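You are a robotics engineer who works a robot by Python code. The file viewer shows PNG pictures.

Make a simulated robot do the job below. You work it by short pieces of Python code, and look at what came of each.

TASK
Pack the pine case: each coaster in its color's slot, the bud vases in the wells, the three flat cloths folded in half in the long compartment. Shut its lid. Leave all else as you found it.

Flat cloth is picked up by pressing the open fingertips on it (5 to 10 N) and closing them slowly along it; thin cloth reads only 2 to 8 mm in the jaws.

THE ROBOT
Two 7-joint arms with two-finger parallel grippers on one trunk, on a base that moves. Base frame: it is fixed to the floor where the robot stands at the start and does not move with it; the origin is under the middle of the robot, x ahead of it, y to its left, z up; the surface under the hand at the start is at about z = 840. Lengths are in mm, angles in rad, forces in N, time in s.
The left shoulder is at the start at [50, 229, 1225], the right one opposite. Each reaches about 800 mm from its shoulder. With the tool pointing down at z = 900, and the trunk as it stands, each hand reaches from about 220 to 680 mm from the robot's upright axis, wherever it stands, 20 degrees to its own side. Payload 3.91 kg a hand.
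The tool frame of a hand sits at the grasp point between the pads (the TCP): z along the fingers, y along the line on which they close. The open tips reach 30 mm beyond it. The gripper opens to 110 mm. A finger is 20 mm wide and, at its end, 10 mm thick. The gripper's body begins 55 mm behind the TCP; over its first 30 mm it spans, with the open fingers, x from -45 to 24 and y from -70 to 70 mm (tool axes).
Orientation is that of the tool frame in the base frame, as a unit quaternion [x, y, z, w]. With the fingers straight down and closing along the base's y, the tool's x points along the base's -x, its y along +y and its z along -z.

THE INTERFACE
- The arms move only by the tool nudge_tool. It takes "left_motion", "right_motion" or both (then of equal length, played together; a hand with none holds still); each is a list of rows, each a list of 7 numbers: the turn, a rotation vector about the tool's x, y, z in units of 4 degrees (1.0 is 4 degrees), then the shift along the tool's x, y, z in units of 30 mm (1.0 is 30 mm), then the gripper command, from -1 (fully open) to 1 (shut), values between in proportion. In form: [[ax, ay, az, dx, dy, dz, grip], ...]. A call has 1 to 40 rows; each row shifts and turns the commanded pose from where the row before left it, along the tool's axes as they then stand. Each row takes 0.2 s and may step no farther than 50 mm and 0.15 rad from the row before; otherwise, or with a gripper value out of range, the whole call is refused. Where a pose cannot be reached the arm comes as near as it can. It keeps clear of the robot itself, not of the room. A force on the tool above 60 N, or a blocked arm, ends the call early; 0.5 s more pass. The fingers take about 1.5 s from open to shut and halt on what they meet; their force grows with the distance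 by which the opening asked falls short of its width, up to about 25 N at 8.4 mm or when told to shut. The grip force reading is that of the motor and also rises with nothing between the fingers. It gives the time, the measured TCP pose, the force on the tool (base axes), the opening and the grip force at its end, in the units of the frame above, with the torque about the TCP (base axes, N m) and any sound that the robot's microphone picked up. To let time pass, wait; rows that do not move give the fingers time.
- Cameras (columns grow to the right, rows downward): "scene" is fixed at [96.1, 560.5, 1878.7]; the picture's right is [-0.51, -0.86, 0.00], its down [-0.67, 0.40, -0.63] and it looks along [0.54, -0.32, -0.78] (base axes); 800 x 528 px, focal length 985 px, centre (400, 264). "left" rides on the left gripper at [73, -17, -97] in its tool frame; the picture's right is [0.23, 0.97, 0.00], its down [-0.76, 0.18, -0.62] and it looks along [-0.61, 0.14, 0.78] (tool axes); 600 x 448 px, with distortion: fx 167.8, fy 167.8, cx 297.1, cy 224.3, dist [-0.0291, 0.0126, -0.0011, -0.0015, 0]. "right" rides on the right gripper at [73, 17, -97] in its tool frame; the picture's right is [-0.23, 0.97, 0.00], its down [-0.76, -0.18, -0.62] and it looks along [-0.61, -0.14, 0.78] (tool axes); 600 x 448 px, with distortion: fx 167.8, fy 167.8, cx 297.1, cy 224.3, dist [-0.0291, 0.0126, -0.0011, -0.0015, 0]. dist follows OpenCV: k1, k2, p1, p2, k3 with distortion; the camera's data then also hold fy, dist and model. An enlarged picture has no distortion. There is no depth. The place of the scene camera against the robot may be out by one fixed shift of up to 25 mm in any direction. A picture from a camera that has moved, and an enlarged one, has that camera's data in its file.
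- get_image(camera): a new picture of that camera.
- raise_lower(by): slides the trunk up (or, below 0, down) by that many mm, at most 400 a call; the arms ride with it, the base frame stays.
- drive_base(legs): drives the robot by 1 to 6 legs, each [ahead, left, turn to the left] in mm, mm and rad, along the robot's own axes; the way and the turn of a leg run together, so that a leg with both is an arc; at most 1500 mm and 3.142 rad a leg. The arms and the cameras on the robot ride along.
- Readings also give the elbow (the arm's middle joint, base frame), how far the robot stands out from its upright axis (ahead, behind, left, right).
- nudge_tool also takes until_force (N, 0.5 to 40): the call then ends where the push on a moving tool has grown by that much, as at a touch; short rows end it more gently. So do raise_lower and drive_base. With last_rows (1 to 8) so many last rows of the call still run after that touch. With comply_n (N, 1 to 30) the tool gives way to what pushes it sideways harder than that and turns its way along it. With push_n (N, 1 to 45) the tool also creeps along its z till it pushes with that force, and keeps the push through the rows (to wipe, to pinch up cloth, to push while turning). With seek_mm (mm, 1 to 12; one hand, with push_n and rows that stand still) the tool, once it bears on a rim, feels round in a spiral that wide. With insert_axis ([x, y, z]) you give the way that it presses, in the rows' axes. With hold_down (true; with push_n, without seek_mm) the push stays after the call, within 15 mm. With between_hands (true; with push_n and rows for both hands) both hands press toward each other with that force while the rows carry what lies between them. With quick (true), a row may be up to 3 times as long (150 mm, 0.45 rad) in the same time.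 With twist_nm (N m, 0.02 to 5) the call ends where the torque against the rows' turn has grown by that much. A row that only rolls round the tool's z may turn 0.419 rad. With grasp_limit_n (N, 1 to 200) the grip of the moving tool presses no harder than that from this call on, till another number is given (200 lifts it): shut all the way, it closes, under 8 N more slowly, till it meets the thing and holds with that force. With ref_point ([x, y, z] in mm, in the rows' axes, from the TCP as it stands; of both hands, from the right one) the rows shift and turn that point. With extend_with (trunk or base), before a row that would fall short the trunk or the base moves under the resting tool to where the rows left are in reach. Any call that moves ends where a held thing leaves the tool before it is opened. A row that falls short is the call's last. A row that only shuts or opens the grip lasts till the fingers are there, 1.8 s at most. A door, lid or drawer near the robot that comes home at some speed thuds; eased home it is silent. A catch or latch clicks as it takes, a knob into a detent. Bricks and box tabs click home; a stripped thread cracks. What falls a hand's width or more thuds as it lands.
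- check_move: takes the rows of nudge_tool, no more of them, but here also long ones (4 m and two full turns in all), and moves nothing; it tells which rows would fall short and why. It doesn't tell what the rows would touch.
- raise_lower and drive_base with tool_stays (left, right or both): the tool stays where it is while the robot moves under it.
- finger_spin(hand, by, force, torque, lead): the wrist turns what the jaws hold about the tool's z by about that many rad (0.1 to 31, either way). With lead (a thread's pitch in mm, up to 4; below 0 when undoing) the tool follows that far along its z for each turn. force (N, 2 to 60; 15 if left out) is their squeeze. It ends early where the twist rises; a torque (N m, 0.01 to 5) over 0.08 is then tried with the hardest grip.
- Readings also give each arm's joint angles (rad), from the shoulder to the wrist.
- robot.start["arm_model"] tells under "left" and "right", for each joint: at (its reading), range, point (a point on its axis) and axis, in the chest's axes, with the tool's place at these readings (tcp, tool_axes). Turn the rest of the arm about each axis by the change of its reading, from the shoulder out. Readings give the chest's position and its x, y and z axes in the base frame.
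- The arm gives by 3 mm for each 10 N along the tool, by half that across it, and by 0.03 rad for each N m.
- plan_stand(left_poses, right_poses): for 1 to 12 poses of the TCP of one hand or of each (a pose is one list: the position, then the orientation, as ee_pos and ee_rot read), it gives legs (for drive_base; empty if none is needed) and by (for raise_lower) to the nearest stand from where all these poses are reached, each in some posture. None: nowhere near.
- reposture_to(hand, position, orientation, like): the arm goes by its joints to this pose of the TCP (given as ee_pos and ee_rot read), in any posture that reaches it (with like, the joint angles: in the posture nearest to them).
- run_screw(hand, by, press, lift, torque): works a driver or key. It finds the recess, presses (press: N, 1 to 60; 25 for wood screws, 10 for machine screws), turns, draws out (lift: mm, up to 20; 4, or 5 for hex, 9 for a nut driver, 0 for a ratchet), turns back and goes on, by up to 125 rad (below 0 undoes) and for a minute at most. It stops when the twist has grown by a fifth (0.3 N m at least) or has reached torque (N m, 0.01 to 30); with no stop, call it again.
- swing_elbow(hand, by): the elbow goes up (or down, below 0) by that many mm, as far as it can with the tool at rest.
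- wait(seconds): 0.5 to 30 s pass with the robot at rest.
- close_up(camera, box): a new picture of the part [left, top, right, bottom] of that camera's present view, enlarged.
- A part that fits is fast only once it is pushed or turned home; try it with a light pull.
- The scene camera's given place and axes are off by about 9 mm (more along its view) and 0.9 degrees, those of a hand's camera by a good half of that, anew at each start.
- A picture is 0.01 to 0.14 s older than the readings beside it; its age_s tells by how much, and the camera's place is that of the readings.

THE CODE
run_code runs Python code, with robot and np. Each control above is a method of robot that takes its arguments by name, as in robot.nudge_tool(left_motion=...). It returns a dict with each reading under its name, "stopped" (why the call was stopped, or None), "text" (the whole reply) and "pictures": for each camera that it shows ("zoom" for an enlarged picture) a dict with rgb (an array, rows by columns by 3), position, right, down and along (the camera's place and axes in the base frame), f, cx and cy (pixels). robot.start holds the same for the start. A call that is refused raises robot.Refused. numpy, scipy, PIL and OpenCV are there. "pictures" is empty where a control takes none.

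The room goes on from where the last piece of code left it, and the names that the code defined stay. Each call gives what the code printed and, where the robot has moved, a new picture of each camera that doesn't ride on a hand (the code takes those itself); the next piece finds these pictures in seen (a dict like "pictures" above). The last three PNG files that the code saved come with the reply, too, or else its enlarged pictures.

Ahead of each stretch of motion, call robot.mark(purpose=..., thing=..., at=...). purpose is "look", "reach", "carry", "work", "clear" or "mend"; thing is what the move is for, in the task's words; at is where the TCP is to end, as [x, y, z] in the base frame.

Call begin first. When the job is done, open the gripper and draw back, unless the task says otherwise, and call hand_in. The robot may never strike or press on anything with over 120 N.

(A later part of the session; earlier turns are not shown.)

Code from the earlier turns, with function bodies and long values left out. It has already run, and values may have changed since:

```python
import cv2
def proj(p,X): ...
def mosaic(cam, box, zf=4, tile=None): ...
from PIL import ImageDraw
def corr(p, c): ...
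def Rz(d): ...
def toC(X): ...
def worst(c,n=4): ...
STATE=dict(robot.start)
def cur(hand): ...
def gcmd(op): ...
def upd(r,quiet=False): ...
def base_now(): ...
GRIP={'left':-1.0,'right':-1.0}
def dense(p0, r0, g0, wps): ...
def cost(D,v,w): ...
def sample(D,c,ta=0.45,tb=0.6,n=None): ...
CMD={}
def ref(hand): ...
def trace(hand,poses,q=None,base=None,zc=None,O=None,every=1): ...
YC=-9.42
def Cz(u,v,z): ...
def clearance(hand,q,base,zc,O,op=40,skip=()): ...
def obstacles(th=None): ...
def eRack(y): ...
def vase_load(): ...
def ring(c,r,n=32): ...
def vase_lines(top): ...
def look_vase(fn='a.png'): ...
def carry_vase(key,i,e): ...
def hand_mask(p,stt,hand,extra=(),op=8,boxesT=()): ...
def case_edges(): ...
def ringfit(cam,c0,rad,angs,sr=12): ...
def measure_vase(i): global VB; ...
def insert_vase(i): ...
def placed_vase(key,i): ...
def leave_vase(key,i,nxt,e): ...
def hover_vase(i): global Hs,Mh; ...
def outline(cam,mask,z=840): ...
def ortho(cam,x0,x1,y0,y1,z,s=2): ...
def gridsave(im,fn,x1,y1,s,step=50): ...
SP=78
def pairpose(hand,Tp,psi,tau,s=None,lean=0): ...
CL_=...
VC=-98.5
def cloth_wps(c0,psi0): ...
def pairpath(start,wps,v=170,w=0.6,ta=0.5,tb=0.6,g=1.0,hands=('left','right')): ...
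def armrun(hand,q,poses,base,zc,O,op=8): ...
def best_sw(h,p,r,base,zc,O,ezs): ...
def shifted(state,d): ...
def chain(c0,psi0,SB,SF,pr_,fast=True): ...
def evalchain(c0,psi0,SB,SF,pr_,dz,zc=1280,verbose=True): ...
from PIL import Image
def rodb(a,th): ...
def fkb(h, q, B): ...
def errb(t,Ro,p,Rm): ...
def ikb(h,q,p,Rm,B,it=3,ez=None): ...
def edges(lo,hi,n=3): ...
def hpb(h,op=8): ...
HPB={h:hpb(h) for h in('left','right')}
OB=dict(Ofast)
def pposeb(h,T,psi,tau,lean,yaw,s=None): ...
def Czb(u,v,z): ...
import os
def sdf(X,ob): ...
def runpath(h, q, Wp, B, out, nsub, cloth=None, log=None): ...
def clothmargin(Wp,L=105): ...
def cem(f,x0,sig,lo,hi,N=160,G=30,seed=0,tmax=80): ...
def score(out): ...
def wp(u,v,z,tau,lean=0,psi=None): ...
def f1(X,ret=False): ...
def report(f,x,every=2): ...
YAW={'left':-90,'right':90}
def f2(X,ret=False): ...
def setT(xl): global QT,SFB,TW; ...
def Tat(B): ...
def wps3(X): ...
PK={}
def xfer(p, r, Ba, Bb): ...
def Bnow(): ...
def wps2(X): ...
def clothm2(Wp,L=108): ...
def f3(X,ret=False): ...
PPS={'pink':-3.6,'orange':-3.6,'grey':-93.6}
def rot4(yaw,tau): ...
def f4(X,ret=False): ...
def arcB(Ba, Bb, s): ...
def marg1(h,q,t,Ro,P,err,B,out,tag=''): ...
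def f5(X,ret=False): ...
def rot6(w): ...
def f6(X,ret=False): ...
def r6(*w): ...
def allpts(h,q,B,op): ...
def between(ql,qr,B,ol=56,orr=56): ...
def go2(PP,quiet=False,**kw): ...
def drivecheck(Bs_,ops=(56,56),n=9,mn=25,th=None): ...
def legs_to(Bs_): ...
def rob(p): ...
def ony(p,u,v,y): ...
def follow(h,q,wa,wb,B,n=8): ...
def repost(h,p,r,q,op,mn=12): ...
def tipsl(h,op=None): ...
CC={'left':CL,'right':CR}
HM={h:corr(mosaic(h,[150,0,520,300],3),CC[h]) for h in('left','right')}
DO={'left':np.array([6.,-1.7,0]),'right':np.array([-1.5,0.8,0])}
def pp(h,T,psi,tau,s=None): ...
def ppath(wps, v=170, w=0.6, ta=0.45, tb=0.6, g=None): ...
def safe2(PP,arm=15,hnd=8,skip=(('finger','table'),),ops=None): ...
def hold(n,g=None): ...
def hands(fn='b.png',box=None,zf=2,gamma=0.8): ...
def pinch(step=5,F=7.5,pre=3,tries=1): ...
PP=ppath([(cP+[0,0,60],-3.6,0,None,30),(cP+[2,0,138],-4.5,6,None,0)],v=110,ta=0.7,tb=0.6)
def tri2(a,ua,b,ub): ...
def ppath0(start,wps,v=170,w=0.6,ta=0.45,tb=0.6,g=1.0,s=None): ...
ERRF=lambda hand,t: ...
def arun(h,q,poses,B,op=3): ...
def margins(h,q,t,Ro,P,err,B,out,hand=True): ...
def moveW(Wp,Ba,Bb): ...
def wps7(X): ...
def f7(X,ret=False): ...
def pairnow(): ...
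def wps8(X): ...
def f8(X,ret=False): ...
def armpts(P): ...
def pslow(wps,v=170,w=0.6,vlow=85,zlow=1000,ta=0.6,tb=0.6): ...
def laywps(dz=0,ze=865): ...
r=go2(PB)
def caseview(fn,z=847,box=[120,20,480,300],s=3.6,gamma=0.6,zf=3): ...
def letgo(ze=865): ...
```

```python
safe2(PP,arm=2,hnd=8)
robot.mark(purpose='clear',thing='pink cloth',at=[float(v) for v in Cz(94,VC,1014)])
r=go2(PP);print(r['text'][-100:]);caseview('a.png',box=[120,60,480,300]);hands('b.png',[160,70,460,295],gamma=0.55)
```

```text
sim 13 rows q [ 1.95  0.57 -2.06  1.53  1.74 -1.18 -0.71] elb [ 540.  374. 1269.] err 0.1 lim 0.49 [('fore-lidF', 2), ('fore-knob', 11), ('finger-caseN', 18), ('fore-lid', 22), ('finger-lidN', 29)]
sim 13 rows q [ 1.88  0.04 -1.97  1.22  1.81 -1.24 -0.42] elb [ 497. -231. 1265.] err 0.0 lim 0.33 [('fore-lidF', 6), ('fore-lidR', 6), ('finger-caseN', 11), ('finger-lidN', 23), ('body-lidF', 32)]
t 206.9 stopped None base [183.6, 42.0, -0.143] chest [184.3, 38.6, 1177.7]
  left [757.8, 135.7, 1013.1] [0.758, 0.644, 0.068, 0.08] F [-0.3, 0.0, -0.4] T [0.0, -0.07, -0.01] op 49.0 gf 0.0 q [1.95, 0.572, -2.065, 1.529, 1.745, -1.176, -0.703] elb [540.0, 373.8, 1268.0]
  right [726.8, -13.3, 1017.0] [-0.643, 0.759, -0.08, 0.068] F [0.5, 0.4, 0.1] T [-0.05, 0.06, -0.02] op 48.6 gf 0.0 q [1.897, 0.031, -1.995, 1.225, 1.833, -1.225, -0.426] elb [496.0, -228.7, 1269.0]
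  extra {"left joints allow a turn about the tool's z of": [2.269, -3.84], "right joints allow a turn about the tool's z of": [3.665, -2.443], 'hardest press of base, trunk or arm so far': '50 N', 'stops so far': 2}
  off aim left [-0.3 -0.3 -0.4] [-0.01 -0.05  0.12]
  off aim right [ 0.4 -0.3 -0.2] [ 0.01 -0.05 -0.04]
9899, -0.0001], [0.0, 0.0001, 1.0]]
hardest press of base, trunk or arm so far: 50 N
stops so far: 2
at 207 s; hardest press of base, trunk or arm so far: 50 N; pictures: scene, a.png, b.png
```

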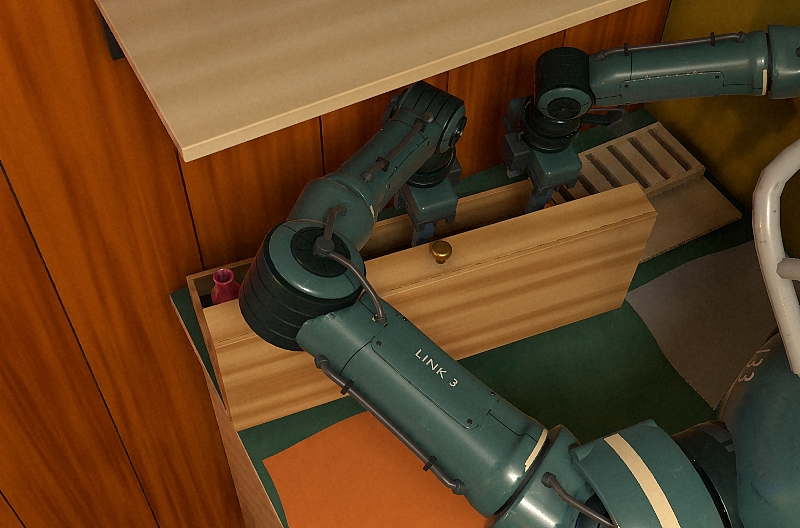

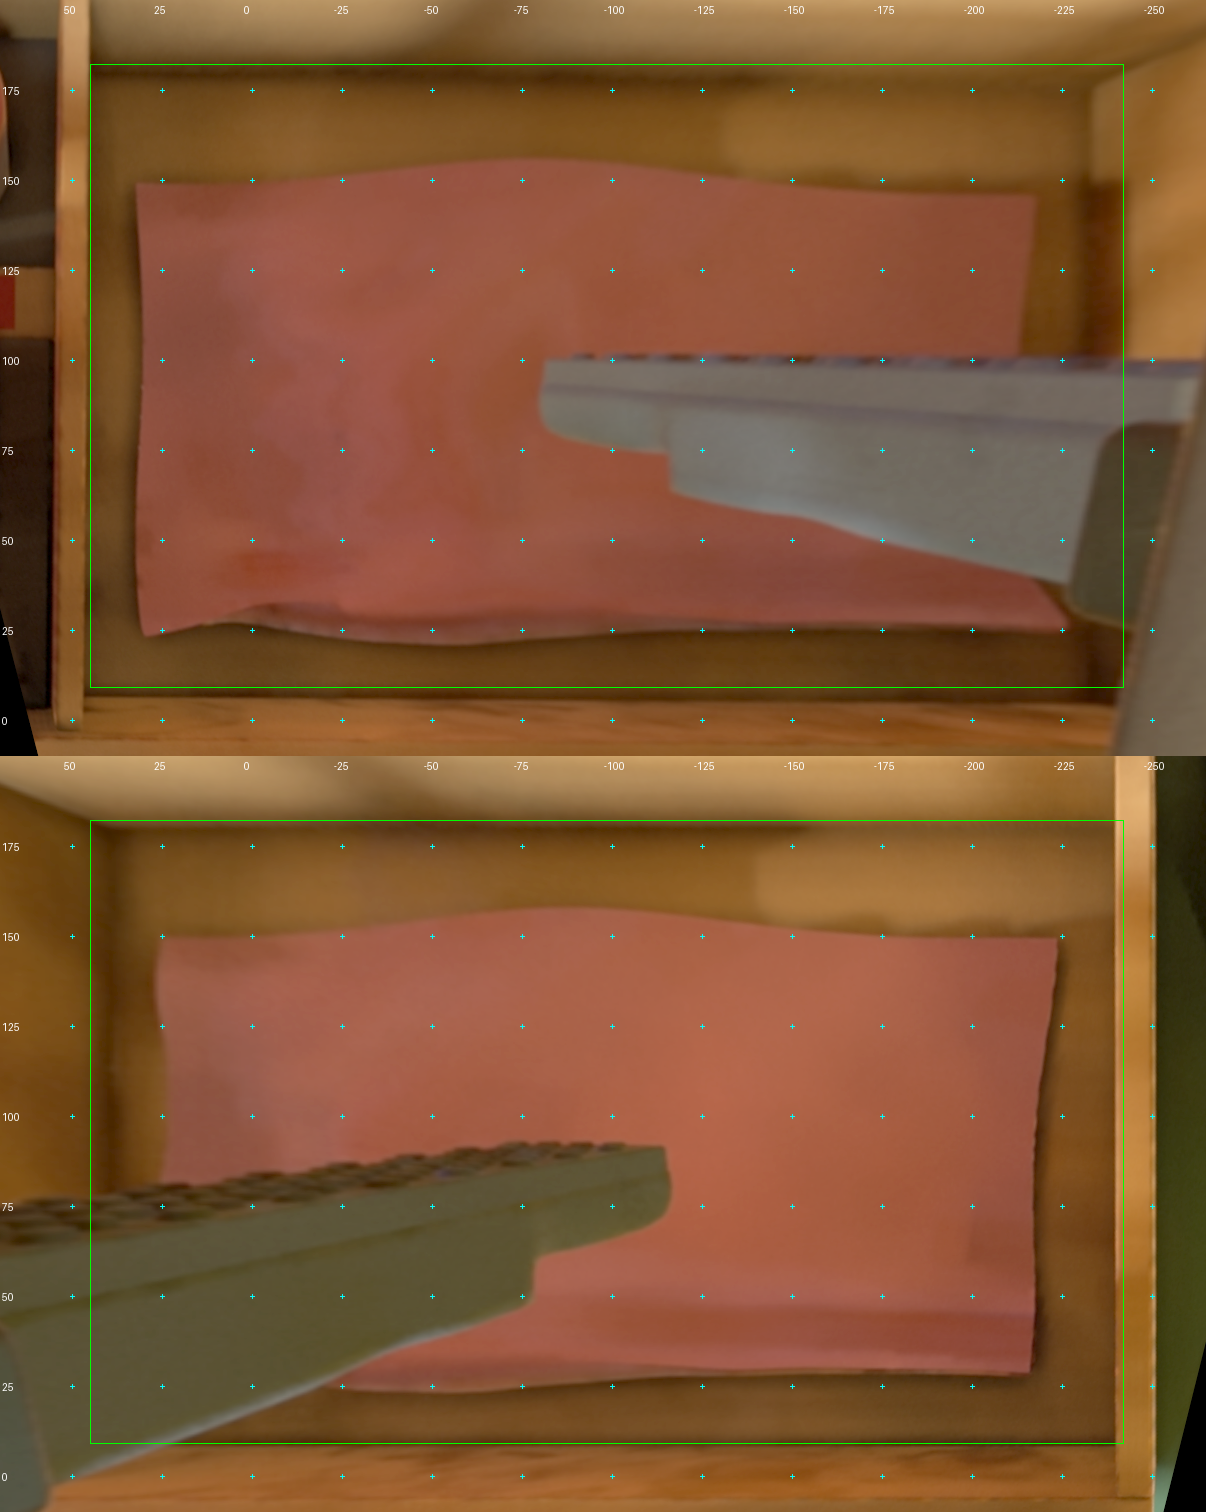

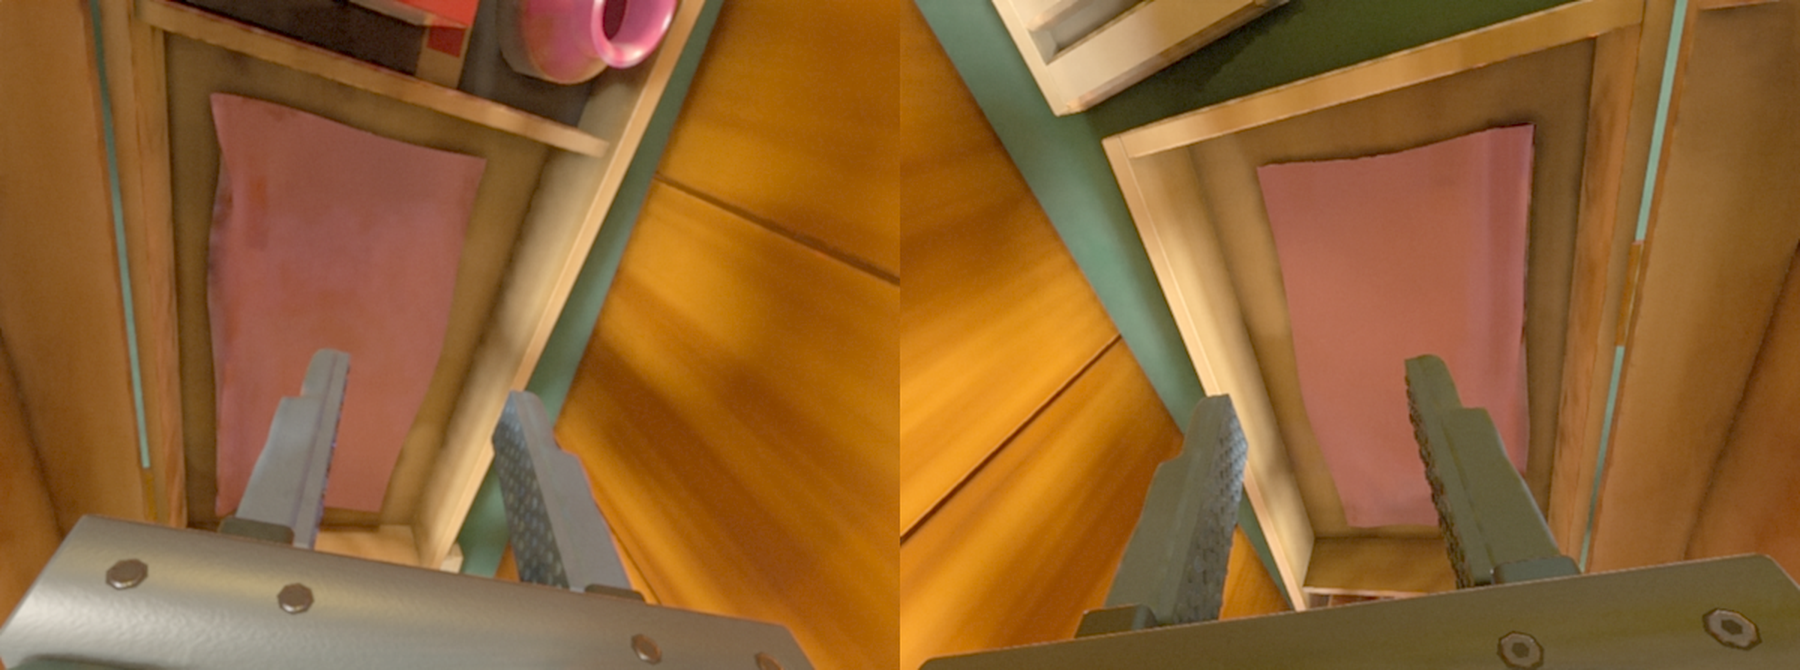

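```python
B1=Bnow();Wn=pairnow();SP0=SP
def f9(X,ret=False):
    global SP
    N=len(X);Ba=np.tile(B1,(N,1));B=np.c_[X[:,0],X[:,1],np.radians(X[:,2]),X[:,3]];o=np.ones(N);out={};logs={}
    Wp=np.stack([wp(168*o,VC,966,23),wp(128*o,VC,948,16),wp(86*o,VC,914,1),wp(58*o,VC,880,-11),wp(52*o,VC,868,X[:,5])],1);Wu=np.stack([wp(168*o,VC,966,23),wp(168*o,VC,1035,46),wp(148*o,-116,1138,65),wp(61*o,-140,1209,66)],1)
    for h in('left','right'):
        q=np.tile(STATE[h+'_joint angles'],(N,1));logs[h]=[]
        for s in np.arange(1,7)/6:
            SP=SP0*(1-s)+X[:,4:5]*s;w=Wn*(1-s)+Wp[:,0]*s;p,M=pposeb(h,w[:,:3],w[:,3],w[:,4],w[:,5],YAW[h]);q=ikb(h,q,p,M,Ba*(1-s)+B*s,2)[0]
        runpath(h,q,Wp,B,out,[2,2,2,1],log=logs[h] if ret else None);runpath(h,q,Wu,B,out,[3,3,3],log=logs[h] if ret else None)
    SP=SP0
    if ret: return out,logs
    return score(out)
X=np.array([[181,39,-8,1178,78,-13],[181,39,-8,1178,90,-13],[181,39,-8,1178,100,-13],[181,39,-8,1210,90,-13],[181,39,-8,1235,90,-13],[180,10,-8,1210,90,-13],[182,70,-8,1210,90,-13],[181,39,-3,1210,90,-13],[180,10,-3,1210,90,-13],[181,39,-8,1210,90,-9],[181,39,-8,1210,90,-17]],float)
out,_=f9(X,True)
for i,x in enumerate(X): print(x,{k:int(out[k][i]) for k in('llid','rlid','lshelf','rshelf','llim','rlim','rwall','lhshelf')})
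```

```text
[ 181.   39.   -8. 1178.   78.  -13.] {'llid': -11, 'rlid': -8, 'lshelf': 27, 'rshelf': 29, 'llim': 6, 'rlim': 12, 'rwall': 26, 'lhshelf': 6}
[ 181.   39.   -8. 1178.   90.  -13.] {'llid': -12, 'rlid': -3, 'lshelf': 26, 'rshelf': 30, 'llim': 5, 'rlim': 12, 'rwall': 14, 'lhshelf': 6}
[ 181.   39.   -8. 1178.  100.  -13.] {'llid': -12, 'rlid': 2, 'lshelf': 26, 'rshelf': 31, 'llim': 4, 'rlim': 12, 'rwall': 3, 'lhshelf': 5}
[ 181.   39.   -8. 1210.   90.  -13.] {'llid': -6, 'rlid': -2, 'lshelf': 18, 'rshelf': 21, 'llim': -1, 'rlim': 7, 'rwall': 22, 'lhshelf': 6}
[ 181.   39.   -8. 1235.   90.  -13.] {'llid': -2, 'rlid': -2, 'lshelf': 11, 'rshelf': 13, 'llim': -4, 'rlim': 2, 'rwall': 29, 'lhshelf': 6}
[ 180.   10.   -8. 1210.   90.  -13.] {'llid': -6, 'rlid': -4, 'lshelf': 26, 'rshelf': 20, 'llim': -5, 'rlim': 1, 'rwall': 23, 'lhshelf': 6}
[ 182.   70.   -8. 1210.   90.  -13.] {'llid': -7, 'rlid': -1, 'lshelf': 8, 'rshelf': 22, 'llim': 5, 'rlim': 6, 'rwall': 20, 'lhshelf': 6}
[ 181.   39.   -3. 1210.   90.  -13.] {'llid': -12, 'rlid': 8, 'lshelf': 26, 'rshelf': 9, 'llim': 9, 'rlim': 3, 'rwall': 14, 'lhshelf': 6}
[ 180.   10.   -3. 1210.   90.  -13.] {'llid': -12, 'rlid': 7, 'lshelf': 26, 'rshelf': 9, 'llim': 5, 'rlim': 3, 'rwall': 17, 'lhshelf': 6}
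[ 181.   39.   -8. 1210.   90.   -9.] {'llid': -7, 'rlid': -2, 'lshelf': 18, 'rshelf': 21, 'llim': -1, 'rlim': 7, 'rwall': 22, 'lhshelf': 6}
[ 181.   39.   -8. 1210.   90.  -17.] {'llid': -6, 'rlid': -3, 'lshelf': 18, 'rshelf': 21, 'llim': -1, 'rlim': 7, 'rwall': 22, 'lhshelf': 6}
at 207 s; hardest press of base, trunk or arm so far: 50 N; pictures: none, as the robot has not moved
```

```python
SFB=np.array([181,39,np.radians(-8),1206.]);TW=wp(60*np.ones(1),-140,1209,66)[0];SP=90
Bh=B1.copy();Bh[3]=1206;st={h:(ref(h)[0]+[0,0,Bh[3]-B1[3]],ref(h)[1]) for h in DO}
exitw=[(Cz(150,VC-8,1075),YC,48,gcmd(56),40),(Cz(135,-120,1150),YC,63,None,35),(Cz(85,-135,1190),YC,65,None,0)]
PE=ppath0(st,exitw,v=200,w=0.7,g=GRIP['left']);QE={};QT={}
for h in DO:
    QE[h],t=arun(h,np.array(STATE[h+'_joint angles']),PE[h],Bh,56);print(h,t)
    QT[h]=follow(h,QE[h],np.r_[Cz(85,-135,1190),YC,65,0],TW,SFB,3);print(QT[h].round(2))
def f3(X,ret=False):
    N=len(X);B,Wp=wps3(X);out={};logs={};SFn=np.tile(SFB,(N,1))
    for h in('left','right'):
        q=np.tile(QT[h],(N,1));logs[h]=[]
        for s in(0.25,0.5,0.75,1):
            Bs=arcB(SFn,B,s);t,Ro,P,A=fkb(h,q,Bs);margins(h,q,t,Ro,P,np.zeros(N),Bs,out,False)
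        q=runpath(h,q,Wp,B,out,[5,5,2],log=logs[h] if ret else None)
        t,Ro,P,A=fkb(h,q,B);H=HPB[h]@Ro.transpose(0,2,1)+t[:,None];out[h[0]+'hwall']=sdf(H,OB['rightwall']).min(1)-15
    out['cloth']=2*clothm2(Wp[:,:3],118)
    Wd=np.stack([Tat(arcB(B,SFn,s)) for s in np.linspace(0,1,9)],1);s=np.linspace(0,1,4)[None,None,:,None];Xd=(Wd[:,:-1,None,:4]*(1-s)+Wd[:,1:,None,:4]*s).reshape(N,-1,4);a=np.radians(Xd[...,3]);d=np.stack([-np.sin(a),np.cos(a),0*a],-1)
    Y=np.concatenate([Xd[...,:3]+d*k-[0,0,105] for k in np.linspace(-125,125,14)],1);out['knob']=2*(sdf(Y,OB['knob']).min(1)-3)
    out['door']=B[:,1]+342-345;out['scan']=2*(178-B[:,0]-np.maximum(0,np.abs(X[:,2]+2.6)-6)*2)
    s=score(out)-0.02*np.linalg.norm(B[:,:2]-SFB[:2],axis=1)-0.1*np.abs(X[:,2]-np.degrees(SFB[2]))-0.02*np.abs(X[:,3:8]).sum(1)
    if ret: return out,logs
    return s
for nm,x0 in(('orange',[60,80,-5]),('grey',[50,140,-48])):
    PC,PPSI=CL_[nm][0],PPS[nm]
    PK[nm]=cem(f3,x0+[0]*5,[30,30,8,25,25,25,8,8],[-100,0,-90,-150,-150,-150,-40,-40],[180,450,40,150,150,150,40,40],N=100,G=45,tmax=30);print(nm);report(f3,PK[nm],3)
```

```text
left elb [ 480.  431. 1351.] err 0.0 lim 0.32(4, 11) arm [('fore-shelf', 26), ('elbow-bracketL', 38), ('fore-bracketL', 40)] hand [('body-shelf', 40), ('body-knob', 42)]
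[ 2.34  0.78 -2.04  2.28  0.84 -1.22  0.11]
right elb [ 399. -261. 1436.] err 0.0 lim 0.35(3, 7) arm [('fore-shelf', 27), ('elbow-rightwall', 44), ('wrist-shelf', 53)] hand [('body-shelf', 37), ('body-lidF', 41)]
[ 2.51  0.2  -2.14  2.07  1.07 -1.19  0.47]
gens 45 best -13.1
orange
[133, 151, 10, -10, 0, 7, -11, -2]
[(0, 'cloth'), (0, 'llim'), (13, 'rlim'), (14, 'knob'), (17, 'rshelf'), (18, 'rhlid'), (31, 'rlid'), (34, 'lhlid'), (39, 'lerr'), (39, 'rerr')]
  l uvz [-67. 114.] 1184.0 tau 59.0 q [ 2.34  0.83 -2.05  2.28  0.96 -1.14  0.  ] elb [ 271.  626. 1354.] wr [ 420.  371. 1297.]
  l uvz [-110.  105.] 1109.0 tau 38.0 q [ 2.3   0.87 -2.12  2.21  1.34 -1.   -0.41] elb [ 269.  635. 1340.] wr [ 445.  398. 1282.]
  l uvz [-145.   97.] 1028.0 tau 19.0 q [ 2.18  0.77 -2.17  2.12  1.58 -1.04 -0.57] elb [ 304.  620. 1330.] wr [ 476.  392. 1237.]
  l uvz [-176.   90.] 945.0 tau 0.0 q [ 1.99  0.65 -2.23  1.98  1.75 -1.09 -0.63] elb [ 349.  598. 1300.] wr [ 510.  382. 1165.]
  r uvz [-67. 114.] 1184.0 tau 59.0 q [ 2.5   0.17 -2.1   2.06  1.23 -1.21  0.46] elb [ 419.  -69. 1446.] wr [ 436.  192. 1297.]
  r uvz [-110.  105.] 1109.0 tau 38.0 q [ 2.38  0.11 -2.02  2.01  1.58 -1.26  0.49] elb [ 442.  -45. 1425.] wr [ 429.  219. 1282.]
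  r uvz [-145.   97.] 1028.0 tau 19.0 q [ 2.18  0.16 -2.03  1.99  1.71 -1.17  0.43] elb [ 482.  -52. 1376.] wr [ 456.  213. 1237.]
  r uvz [-176.   90.] 945.0 tau 0.0 q [ 1.93  0.21 -2.08  1.9   1.8  -1.07  0.2 ] elb [ 517.  -63. 1305.] wr [ 498.  203. 1165.]
gens 45 best -17.6
grey
[52, 146, -50, 0, 0, 0, -1, -23]
[(0, 'llim'), (0, 'rwall'), (3, 'llid'), (9, 'lshelf'), (16, 'rlim'), (32, 'lerr'), (38, 'rerr'), (60, 'lhshelf'), (63, 'lhwall'), (63, 'rself')]
  l uvz [-161. -417.] 1183.0 tau 55.0 q [ 2.33  0.8  -2.06  2.16  1.08 -1.06 -0.13] elb [ 531.  260. 1357.] wr [ 409.  -11. 1309.]
  l uvz [-145. -422.] 1103.0 tau 21.0 q [ 2.15  0.6  -2.08  1.6   1.84 -1.1  -1.01] elb [ 529.  187. 1343.] wr [ 507. -111. 1309.]
  l uvz [-129. -427.] 1024.0 tau 6.0 q [ 1.9   0.39 -2.06  1.15  1.99 -1.27 -1.48] elb [ 518.  106. 1292.] wr [ 552. -188. 1243.]
  l uvz [-112. -431.] 945.0 tau 0.0 q [ 1.66  0.17 -2.06  0.71  2.   -1.34 -1.87] elb [ 486.   44. 1225.] wr [ 572. -238. 1165.]
  r uvz [-161. -417.] 1183.0 tau 55.0 q [ 2.47  0.17 -2.11  1.96  1.31 -1.17  0.35] elb [  11. -216. 1441.] wr [ 261. -113. 1309.]
  r uvz [-145. -422.] 1103.0 tau 21.0 q [ 2.22  0.13 -2.05  1.56  1.86 -1.27  0.05] elb [  57. -247. 1385.] wr [ 339. -175. 1308.]
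  r uvz [-129. -427.] 1024.0 tau 6.0 q [ 2.    0.08 -2.07  1.37  2.   -1.26  0.11] elb [  90. -262. 1328.] wr [ 374. -215. 1243.]
  r uvz [-112. -431.] 945.0 tau 0.0 q [ 1.83  0.01 -2.12  1.25  2.02 -1.17  0.26] elb [ 115. -263. 1275.] wr [ 392. -226. 1165.]
at 207 s; hardest press of base, trunk or arm so far: 50 N; pictures: none, as the robot has not moved
```

```python
robot.mark(purpose='clear',thing='pink cloth',at=[float(v) for v in Cz(58,-135,1203)])
for h in DO: c=clearance(h,np.array(STATE[h+'_joint angles']),B1[:3],1206,obstacles(),50);assert min(c.values())>20,worst(c)
r=upd(robot.raise_lower(by=1206-B1[3]),True);CMD['left']=CMD['right']=None
PE=ppath(exitw,v=200,w=0.7);safe2(PE,arm=20,hnd=20)
r=go2(PE);assert r['stopped'] is None
S2=np.array([128,151,np.radians(10),1206]);drivecheck([S2],(56,56),mn=20)
robot.mark(purpose='reach',thing='orange cloth',at=[float(v) for v in Tat(S2[None])[0,:3]])
r=upd(robot.drive_base(legs=legs_to([S2])));CMD['left']=CMD['right']=None;print(Bnow(),np.degrees(Bnow()[2]))
```

```text
sim 11 rows q [ 2.27  0.76 -2.08  2.2   0.79 -1.16  0.11] elb [ 480.  430. 1352.] err 0.0 lim 0.32 [('fore-shelf', 26), ('elbow-bracketL', 37), ('fore-bracketL', 40), ('body-shelf', 40), ('body-knob', 42)]
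sim 11 rows q [ 2.45  0.17 -2.17  2.    1.04 -1.15  0.46] elb [ 399. -260. 1437.] err 0.0 lim 0.35 [('fore-shelf', 28), ('body-shelf', 37), ('body-lidF', 41), ('elbow-rightwall', 44), ('body-lidR', 52)]
t 210.4 stopped None base [183.6, 42.0, -0.143] chest [184.1, 38.4, 1206.3]
  left [718.0, 118.4, 1202.9] [0.644, 0.544, 0.347, 0.411] F [0.2, 0.3, -1.3] T [0.0, -0.17, -0.03] op 54.7 gf 0.0 q [2.258, 0.771, -2.056, 2.199, 0.784, -1.164, 0.093] elb [480.0, 432.9, 1348.0]
  right [682.7, -55.3, 1206.7] [-0.545, 0.644, -0.409, 0.347] F [0.2, 0.3, 0.8] T [0.01, 0.1, -0.04] op 54.7 gf 0.0 q [2.436, 0.185, -2.149, 2.0, 1.037, -1.169, 0.45] elb [401.0, -265.1, 1433.0]
  extra {"left joints allow a turn about the tool's z of": [3.491, -4.712], "right joints allow a turn about the tool's z of": [4.189, -3.665], 'hardest press of base, trunk or arm so far': '50 N', 'stops so far': 2}
  off aim left [-0.6  0.7  1. ] [-0.03 -0.08 -0.21]
  off aim right [-0.3 -0.3  1.1] [ 0.08  0.09 -0.06]
drive [('r.body-shelf', 36), ('l.body-shelf', 40), ('r.elbow-rightwall', 40), ('r.finger-knob', 44), ('l.wrist-shelf', 48)]
t 212.6 stopped None base [127.1, 154.4, 0.174] chest [128.2, 149.8, 1206.2]
  left [611.5, 391.9, 1202.4] [0.551, 0.638, 0.407, 0.351] F [0.0, 0.1, -1.4] T [0.06, -0.18, -0.01] op 54.7 gf 0.0 q [2.257, 0.77, -2.056, 2.196, 0.784, -1.161, 0.091] elb [287.1, 617.0, 1348.0]
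  right [631.8, 216.2, 1206.4] [0.64, -0.55, 0.349, -0.408] F [-0.2, 0.1, 0.5] T [0.01, 0.04, -0.01] op 54.7 gf 0.0 q [2.435, 0.183, -2.149, 1.998, 1.037, -1.169, 0.45] elb [429.0, -69.9, 1433.1]
  extra {'hardest press of base, trunk or arm so far': '50 N', 'stops so far': 2}
[ 128.2    149.8      0.175 1206.2  ] 10.008643600080168
at 213 s; hardest press of base, trunk or arm so far: 50 N; pictures: scene
```

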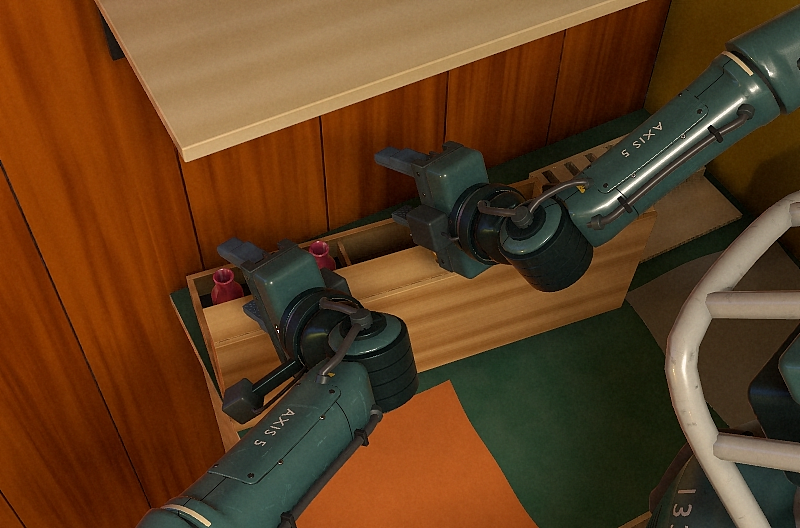

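```python
cO=CL_['orange'][0];Wn=pairnow();print(Wn.round(),toC(Wn[:3]).round())
PP=ppath([(Cz(-108,108,1150),4,40,None,60),(cO+[-4,0,105],-3.6,0,None,0)],v=200,w=0.7);safe2(PP,arm=20,hnd=15)
robot.mark(purpose='reach',thing='orange cloth',at=[504.,292.,870.])
r=go2(PP)
def clothview(c0,z=840,s=2.4):
    for h,fn in(('left','b.png'),('right','c.png')):
        HM[h]=corr(mosaic(h,[150,0,520,300],3),CC[h]);x1,y1=round(c0[0]/10)*10+160,round(c0[1]/10)*10+160
        gridsave(ortho(HM[h],x1-320,x1,y1-320,y1,z,s),fn,x1,y1,s)
    Image.fromarray(np.hstack([np.array(Image.open(f)) for f in('b.png','c.png')])).save('a.png');os.remove('b.png');os.remove('c.png');return x1,y1
print(clothview(cO))
```

```text
[ 646.  308. 1191.    9.   65.    0.] [-39. 129. 291.]
sim 12 rows q [ 1.94  0.65 -2.17  1.95  1.73 -1.13 -0.64] elb [ 347.  598. 1289.] err 0.0 lim 0.31 [('finger-lid', 46), ('finger-lidF', 46), ('body-lid', 61), ('body-lidF', 61), ('body-bracketL', 63)]
sim 12 rows q [ 1.95  0.2  -2.09  1.89  1.82 -1.06  0.2 ] elb [ 510.  -60. 1311.] err 0.0 lim 0.43 [('finger-knob', 20), ('finger-lid', 20), ('finger-lidF', 20), ('body-lid', 44), ('body-lidF', 44)]
t 215.5 stopped None base [127.0, 154.5, 0.174] chest [128.0, 150.1, 1206.5]
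  left [511.5, 379.0, 974.0] [0.728, 0.686, 0.0, 0.001] F [0.0, -0.1, -0.1] T [0.02, -0.01, 0.0] op 54.7 gf 0.0 q [1.929, 0.654, -2.152, 1.948, 1.719, -1.141, -0.627] elb [347.1, 600.0, 1286.0]
  right [492.5, 204.8, 977.6] [-0.686, 0.728, -0.001, -0.001] F [-0.1, 0.4, 0.2] T [-0.06, -0.01, 0.01] op 54.7 gf 0.1 q [1.937, 0.201, -2.075, 1.894, 1.812, -1.073, 0.202] elb [511.0, -59.8, 1308.1]
  extra {"left joints allow a turn about the tool's z of": [2.269, -3.665], "right joints allow a turn about the tool's z of": [3.316, -3.142], 'hardest press of base, trunk or arm so far': '50 N', 'stops so far': 2}
  off aim left [ 0.  -0.4 -0.2] [-0.08 -0.08  0.2 ]
  off aim right [-1.1  0.9 -0.3] [-0.16  0.01  0.2 ]
(660, 450)
at 216 s; hardest press of base, trunk or arm so far: 50 N; pictures: scene, a.png
```

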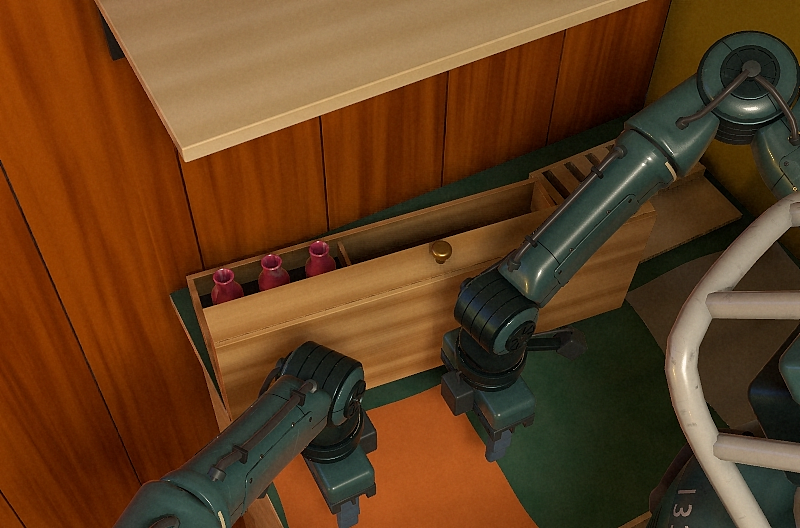

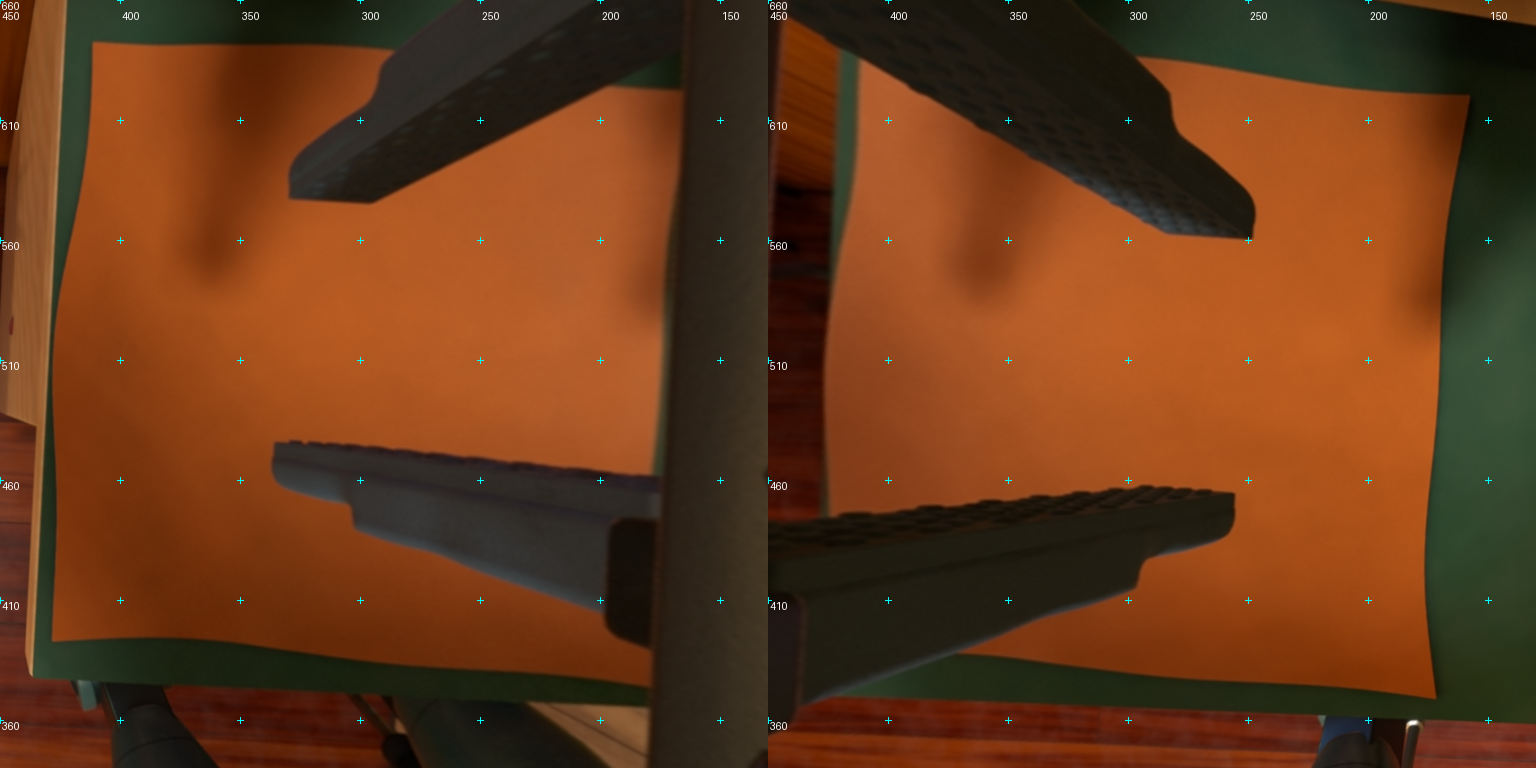

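```python
DO['left'][:2]=[6,0];DO['right'][:2]=[-0.8,0]
def pinch(step=4,F=7.5,pre=6,tries=3):
    for k in range(tries):
        o0={h:STATE[h+'_opening'] for h in('left','right')};om=max(o0.values());ops=list(np.arange(om-step,8,-step))+[0,0];CMD['left']=CMD['right']=None;PP={}
        for h in o0:
            p,ro=cur(h);g0=GRIP[h] if k==0 else gcmd(o0[h])
            PP[h]=[(p,ro,g0)]*(pre if k==0 else 3)+[(p+ro.apply([0.06*((i+1)%2),0,0]),ro,gcmd(min(o,o0[h]))) for i,o in enumerate(ops)]+[(p,ro,1.0)]*2
        r=go2(PP,push_n=F)
        if r['stopped'] is None or 'left the tool' not in r['stopped']: break
    return r
cO=np.array([504.2,295.8,840]);print([pp(h,cO,-3.6,0)[0].round(1) for h in('left','right')])
PP=ppath([(cO+[0,0,45],-3.6,0,None,25),(cO+[0,0,4],-3.6,0,None,0)],v=130,tb=0.7);safe2(PP)
go2(PP);robot.mark(purpose='work',thing='orange cloth',at=[504.,296.,870.])
r=pinch(pre=5);hands('b.png',[140,60,460,300])
```

```text
[array([515.8, 385.2, 869.2]), array([497.8, 206. , 872.9])]
sim 7 rows q [ 1.72  0.59 -2.24  1.83  1.55 -0.97 -0.6 ] elb [ 372.  587. 1234.] err 0.0 lim 0.32 [('body-lid', 62), ('body-lidF', 62), ('wrist-lid', 72), ('wrist-lidF', 72), ('body-lidL', 74)]
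sim 7 rows q [ 1.74  0.12 -2.22  1.78  1.63 -0.92  0.25] elb [ 523.  -33. 1247.] err 0.0 lim 0.34 [('elbow-shelf', 47), ('body-lid', 50), ('body-lidF', 50), ('fore-lid', 51), ('fore-lidF', 51)]
t 217.4 stopped None base [127.0, 154.5, 0.174] chest [128.2, 149.9, 1208.5]
  left [515.8, 384.5, 873.3] [0.728, 0.685, 0.001, 0.0] F [0.0, -0.3, -0.1] T [0.04, -0.02, 0.0] op 54.7 gf 0.1 q [1.672, 0.611, -2.187, 1.826, 1.506, -1.011, -0.599] elb [368.1, 592.2, 1224.0]
  right [497.2, 207.1, 876.6] [-0.685, 0.728, 0.0, 0.0] F [0.0, -0.1, 0.3] T [-0.01, -0.01, 0.02] op 54.7 gf 0.2 q [1.747, 0.103, -2.236, 1.773, 1.635, -0.908, 0.251] elb [523.0, -29.1, 1250.1]
  extra {"left joints allow a turn about the tool's z of": [2.269, -3.665], "right joints allow a turn about the tool's z of": [2.967, -3.142], 'hardest press of base, trunk or arm so far': '50 N', 'stops so far': 2}
  off aim left [-0.  -0.7  0.1] [ 0.08 -0.08  0.11]
  off aim right [-0.6  1.1 -0.3] [-0.   -0.    0.11]
t 226.5 stopped None base [127.0, 154.5, 0.174] chest [127.6, 149.8, 1208.6]
  left [517.2, 384.3, 869.1] [0.728, 0.685, 0.0, 0.001] F [0.4, 0.4, 7.9] T [0.07, -0.03, -0.02] op 2.9 gf 3.8 q [1.653, 0.607, -2.176, 1.81, 1.499, -1.011, -0.604] elb [369.1, 591.0, 1219.2]
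  right [498.0, 206.9, 873.0] [-0.685, 0.729, -0.001, 0.004] F [2.1, -0.1, 7.0] T [-0.11, -0.07, 0.03] op 3.2 gf 5.4 q [1.733, 0.105, -2.236, 1.77, 1.614, -0.906, 0.262] elb [523.1, -29.9, 1247.0]
  extra {"left joints allow a turn about the tool's z of": [2.269, -3.665], "right joints allow a turn about the tool's z of": [2.793, -3.142], 'hardest press of base, trunk or arm so far': '50 N', 'stops so far': 2}
  off aim left [ 1.4 -0.2 -4.2] [-0.16  0.   -0.  ]
  off aim right [ 0.8 -0.2 -3.6] [ 0.23 -0.41 -0.08]
at 227 s; hardest press of base, trunk or arm so far: 50 N; pictures: scene, b.png
```

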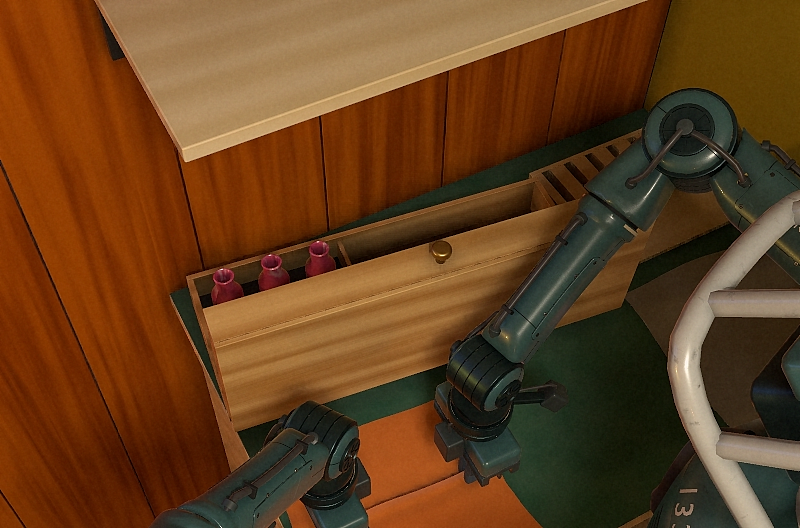

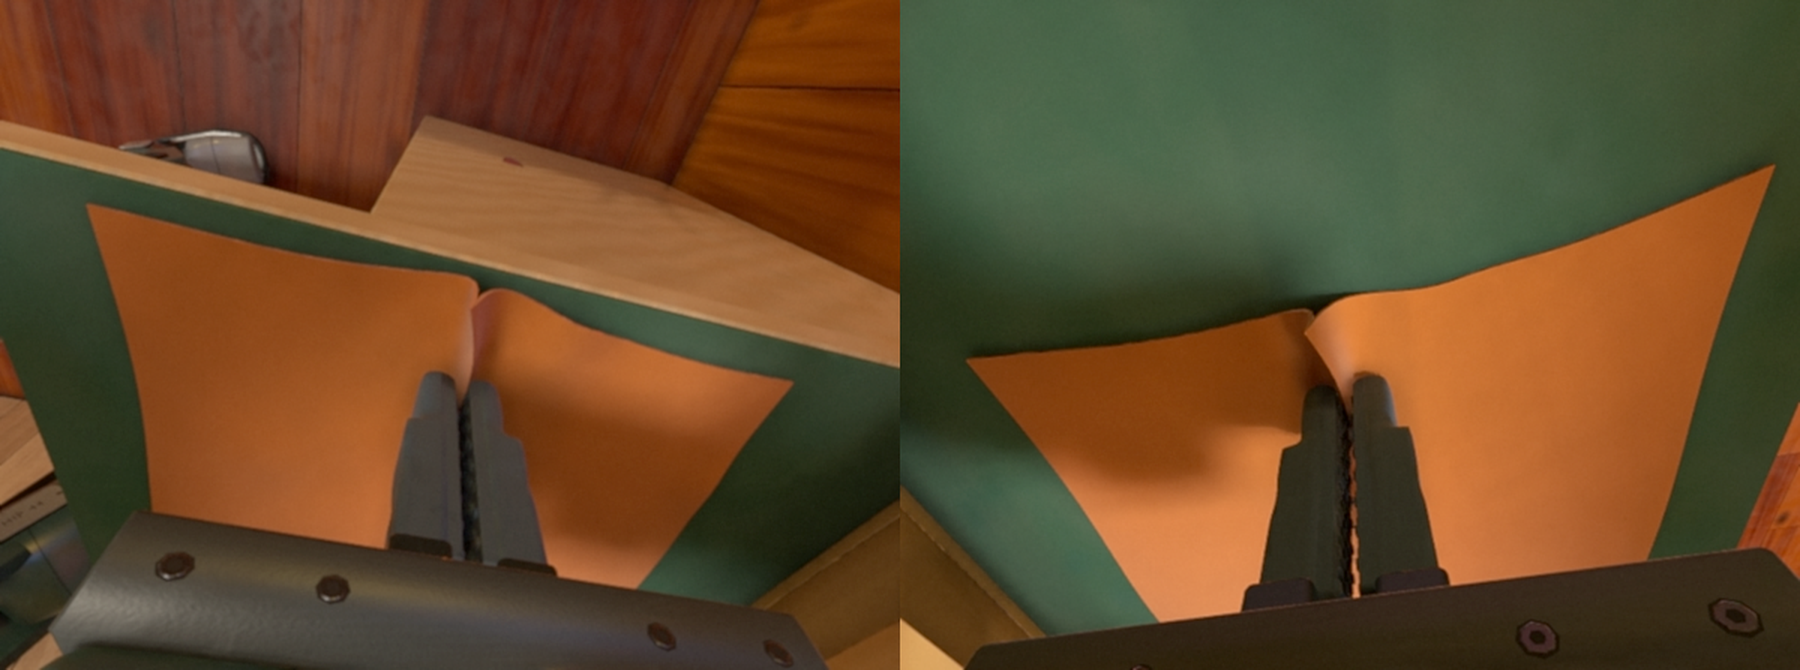

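```python
GRIP['left']=GRIP['right']=1.0
for h in DO: p,r=cur(h);CMD[h]=(p-[0,0,3],r)
B1=Bnow();SFB[3]=B1[3];Tw=Tat(B1[None])[0];print(Tw.round(),toC(Tw[:3]).round())
PA=ppath([(cO+[0,0,60],-3.6,0,None,30),(cO+[4,2,150],-2.5,8,None,50),(Cz(-108,112,1185),5,46,None,40),(Tw[:3],Tw[3],Tw[4],None,0)],v=150,w=0.55,ta=0.8,tb=0.7)
PB=ppath0((TW[:3],TW[3],TW[4]),laywps(3,868),v=150,w=0.6)
for h in('left','right'):
    q,t1=arun(h,np.array(STATE[h+'_joint angles']),PA[h],B1);print(h,len(PA[h]),'\n  ',t1)
    for sw in(0,20):
        qq=q
        if sw: t,Ro,P,A=fkb(h,q[None],B1[None]);qq=ikb(h,q[None],t,Ro,B1[None],8,ez=P[:,3,2]+sw)[0][0]
        print('  ',sw,arun(h,qq,PB[h],SFB)[1])
for s in np.linspace(0,1,6):
    w=Tat(arcB(B1[None],SFB[None],s))[0];print([toC(w[:3]+Rz(w[3])[:,1]*k)[:2].round() for k in(-125,0,125)])
```

```text
[ 624.  299. 1209.    9.   66.    0.] [-59. 116. 309.]
left 19 
   elb [ 281.  622. 1346.] err 0.0 lim 0.25(4, 19) arm [('wrist-lid', 71), ('wrist-lidF', 71), ('fore-lid', 79)] hand [('body-lid', 63), ('body-lidF', 65)]
   0 elb [ 565.  330. 1209.] err 0.0 lim 0.26(4, 1) arm [('fore-lidF', 10), ('fore-knob', 19), ('fore-lid', 32)] hand [('body-shelf', 27), ('body-items', 34)]
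   20 elb [ 566.  324. 1219.] err 0.0 lim 0.26(4, 1) arm [('fore-lidF', 15), ('fore-knob', 20), ('fore-shelf', 36)] hand [('body-shelf', 27), ('body-items', 34)]
right 19 
   elb [ 413.  -81. 1449.] err 0.0 lim 0.33(3, 1) arm [('elbow-shelf', 48), ('fore-lid', 52), ('fore-lidF', 52)] hand [('finger-lid', 47), ('finger-lidF', 47)]
   0 elb [ 509. -200. 1188.] err 0.0 lim 0.31(3, 7) arm [('fore-lidF', 16), ('fore-lidR', 16), ('elbow-rightwall', 37)] hand [('finger-caseN', 31), ('body-shelf', 32)]
   20 elb [ 509. -196. 1196.] err 0.0 lim 0.21(3, 7) arm [('fore-lidF', 17), ('fore-lidR', 17), ('fore-shelf', 39)] hand [('finger-caseN', 31), ('body-shelf', 32)]
[array([-20.,  -3.]), array([-59., 116.]), array([-97., 235.])]
[array([  3., -53.]), array([-29.,  68.]), array([-60., 189.])]
[array([  22., -105.]), array([-2., 18.]), array([-25., 141.])]
[array([  38., -157.]), array([ 22., -33.]), array([ 7., 91.])]
[array([  51., -211.]), array([ 43., -86.]), array([35., 39.])]
[array([  60., -265.]), array([  60., -140.]), array([ 60., -15.])]
at 227 s; hardest press of base, trunk or arm so far: 50 N; pictures: none, as the robot has not moved
```

```python
safe2(PA,arm=20,hnd=15)
robot.mark(purpose='carry',thing='orange cloth',at=[float(v) for v in Cz(33,-140,1221)])
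r=go2(PA);assert r['stopped'] is None and min(STATE['left_opening'],STATE['right_opening'])>1.2
hands('a.png',[140,60,460,300])
drivecheck([SFB],(3,3),mn=20)
r=upd(robot.drive_base(legs=legs_to([SFB])));CMD['left']=CMD['right']=None;print(Bnow(),np.degrees(Bnow()[2]));hands('b.png',[140,60,460,300])
PB=pslow(laywps(3,868),tb=0.8);safe2(PB,arm=5,hnd=15)
```

```text
sim 19 rows q [ 2.25  0.8  -1.96  2.26  0.81 -1.25  0.07] elb [ 281.  622. 1346.] err 0.0 lim 0.25 [('body-lid', 63), ('body-lidF', 65), ('wrist-lid', 71), ('wrist-lidF', 71), ('body-lidN', 73)]
sim 19 rows q [ 2.5   0.21 -2.13  2.08  1.07 -1.2   0.47] elb [ 413.  -81. 1449.] err 0.0 lim 0.33 [('finger-lid', 48), ('finger-lidF', 48), ('finger-knob', 48), ('elbow-shelf', 48), ('body-lid', 51)]
t 230.7 stopped None base [127.0, 154.5, 0.174] chest [128.2, 150.2, 1206.5]
  left [588.7, 385.2, 1220.0] [0.547, 0.636, 0.412, 0.356] F [0.5, -2.1, -1.4] T [0.03, -0.17, -0.09] op 2.5 gf 4.1 q [2.231, 0.81, -1.937, 2.267, 0.815, -1.264, 0.056] elb [282.1, 624.9, 1339.9]
  right [611.8, 207.4, 1223.3] [0.638, -0.546, 0.355, -0.412] F [-0.4, 2.8, 0.9] T [0.0, 0.14, 0.01] op 2.5 gf 4.1 q [2.485, 0.22, -2.11, 2.066, 1.066, -1.21, 0.443] elb [417.9, -83.2, 1443.0]
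  extra {"left joints allow a turn about the tool's z of": [3.491, -4.712], "right joints allow a turn about the tool's z of": [3.491, -3.142], 'hardest press of base, trunk or arm so far': '50 N', 'stops so far': 2}
  off aim left [-1.2  0.4 -0.4] [-0.12  0.01 -0.07]
  off aim right [ 1.7  1.5 -0.8] [-0.2   0.11  0.17]
drive [('l.body-shelf', 24), ('r.body-shelf', 31), ('r.elbow-rightwall', 32), ('r.upper-rightwall', 42), ('r.fore-rightwall', 42)]
t 233.7 stopped None base [182.1, 40.1, -0.139] chest [181.0, 39.8, 1206.6]
  left [691.8, 119.3, 1220.2] [0.641, 0.541, 0.35, 0.416] F [-0.3, -2.6, -1.4] T [-0.01, -0.19, -0.05] op 2.5 gf 4.1 q [2.231, 0.81, -1.937, 2.265, 0.817, -1.262, 0.054] elb [475.0, 442.8, 1340.0]
  right [658.0, -56.8, 1223.0] [-0.544, 0.641, -0.415, 0.349] F [0.2, 3.0, 1.0] T [0.03, 0.13, 0.0] op 2.5 gf 4.6 q [2.485, 0.22, -2.11, 2.066, 1.068, -1.211, 0.442] elb [382.8, -272.1, 1443.0]
  extra {'hardest press of base, trunk or arm so far': '50 N', 'stops so far': 2}
[ 181.      39.8     -0.143 1206.6  ] -8.19249396619225
sim 22 rows q [ 1.6   0.44 -2.08  1.16  1.95 -1.31 -0.98] elb [ 565.  333. 1206.] err 0.0 lim 0.26 [('fore-lidF', 9), ('fore-knob', 20), ('body-shelf', 27), ('fore-lid', 30), ('body-items', 34)]
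sim 22 rows q [ 1.53 -0.06 -2.02  0.85  2.03 -1.36 -0.73] elb [ 508. -201. 1186.] err 0.0 lim 0.33 [('fore-lidF', 15), ('fore-lidR', 15), ('body-shelf', 32), ('finger-caseN', 32), ('elbow-rightwall', 34)]
at 235 s; hardest press of base, trunk or arm so far: 50 N; pictures: scene, a.png, b.png
```

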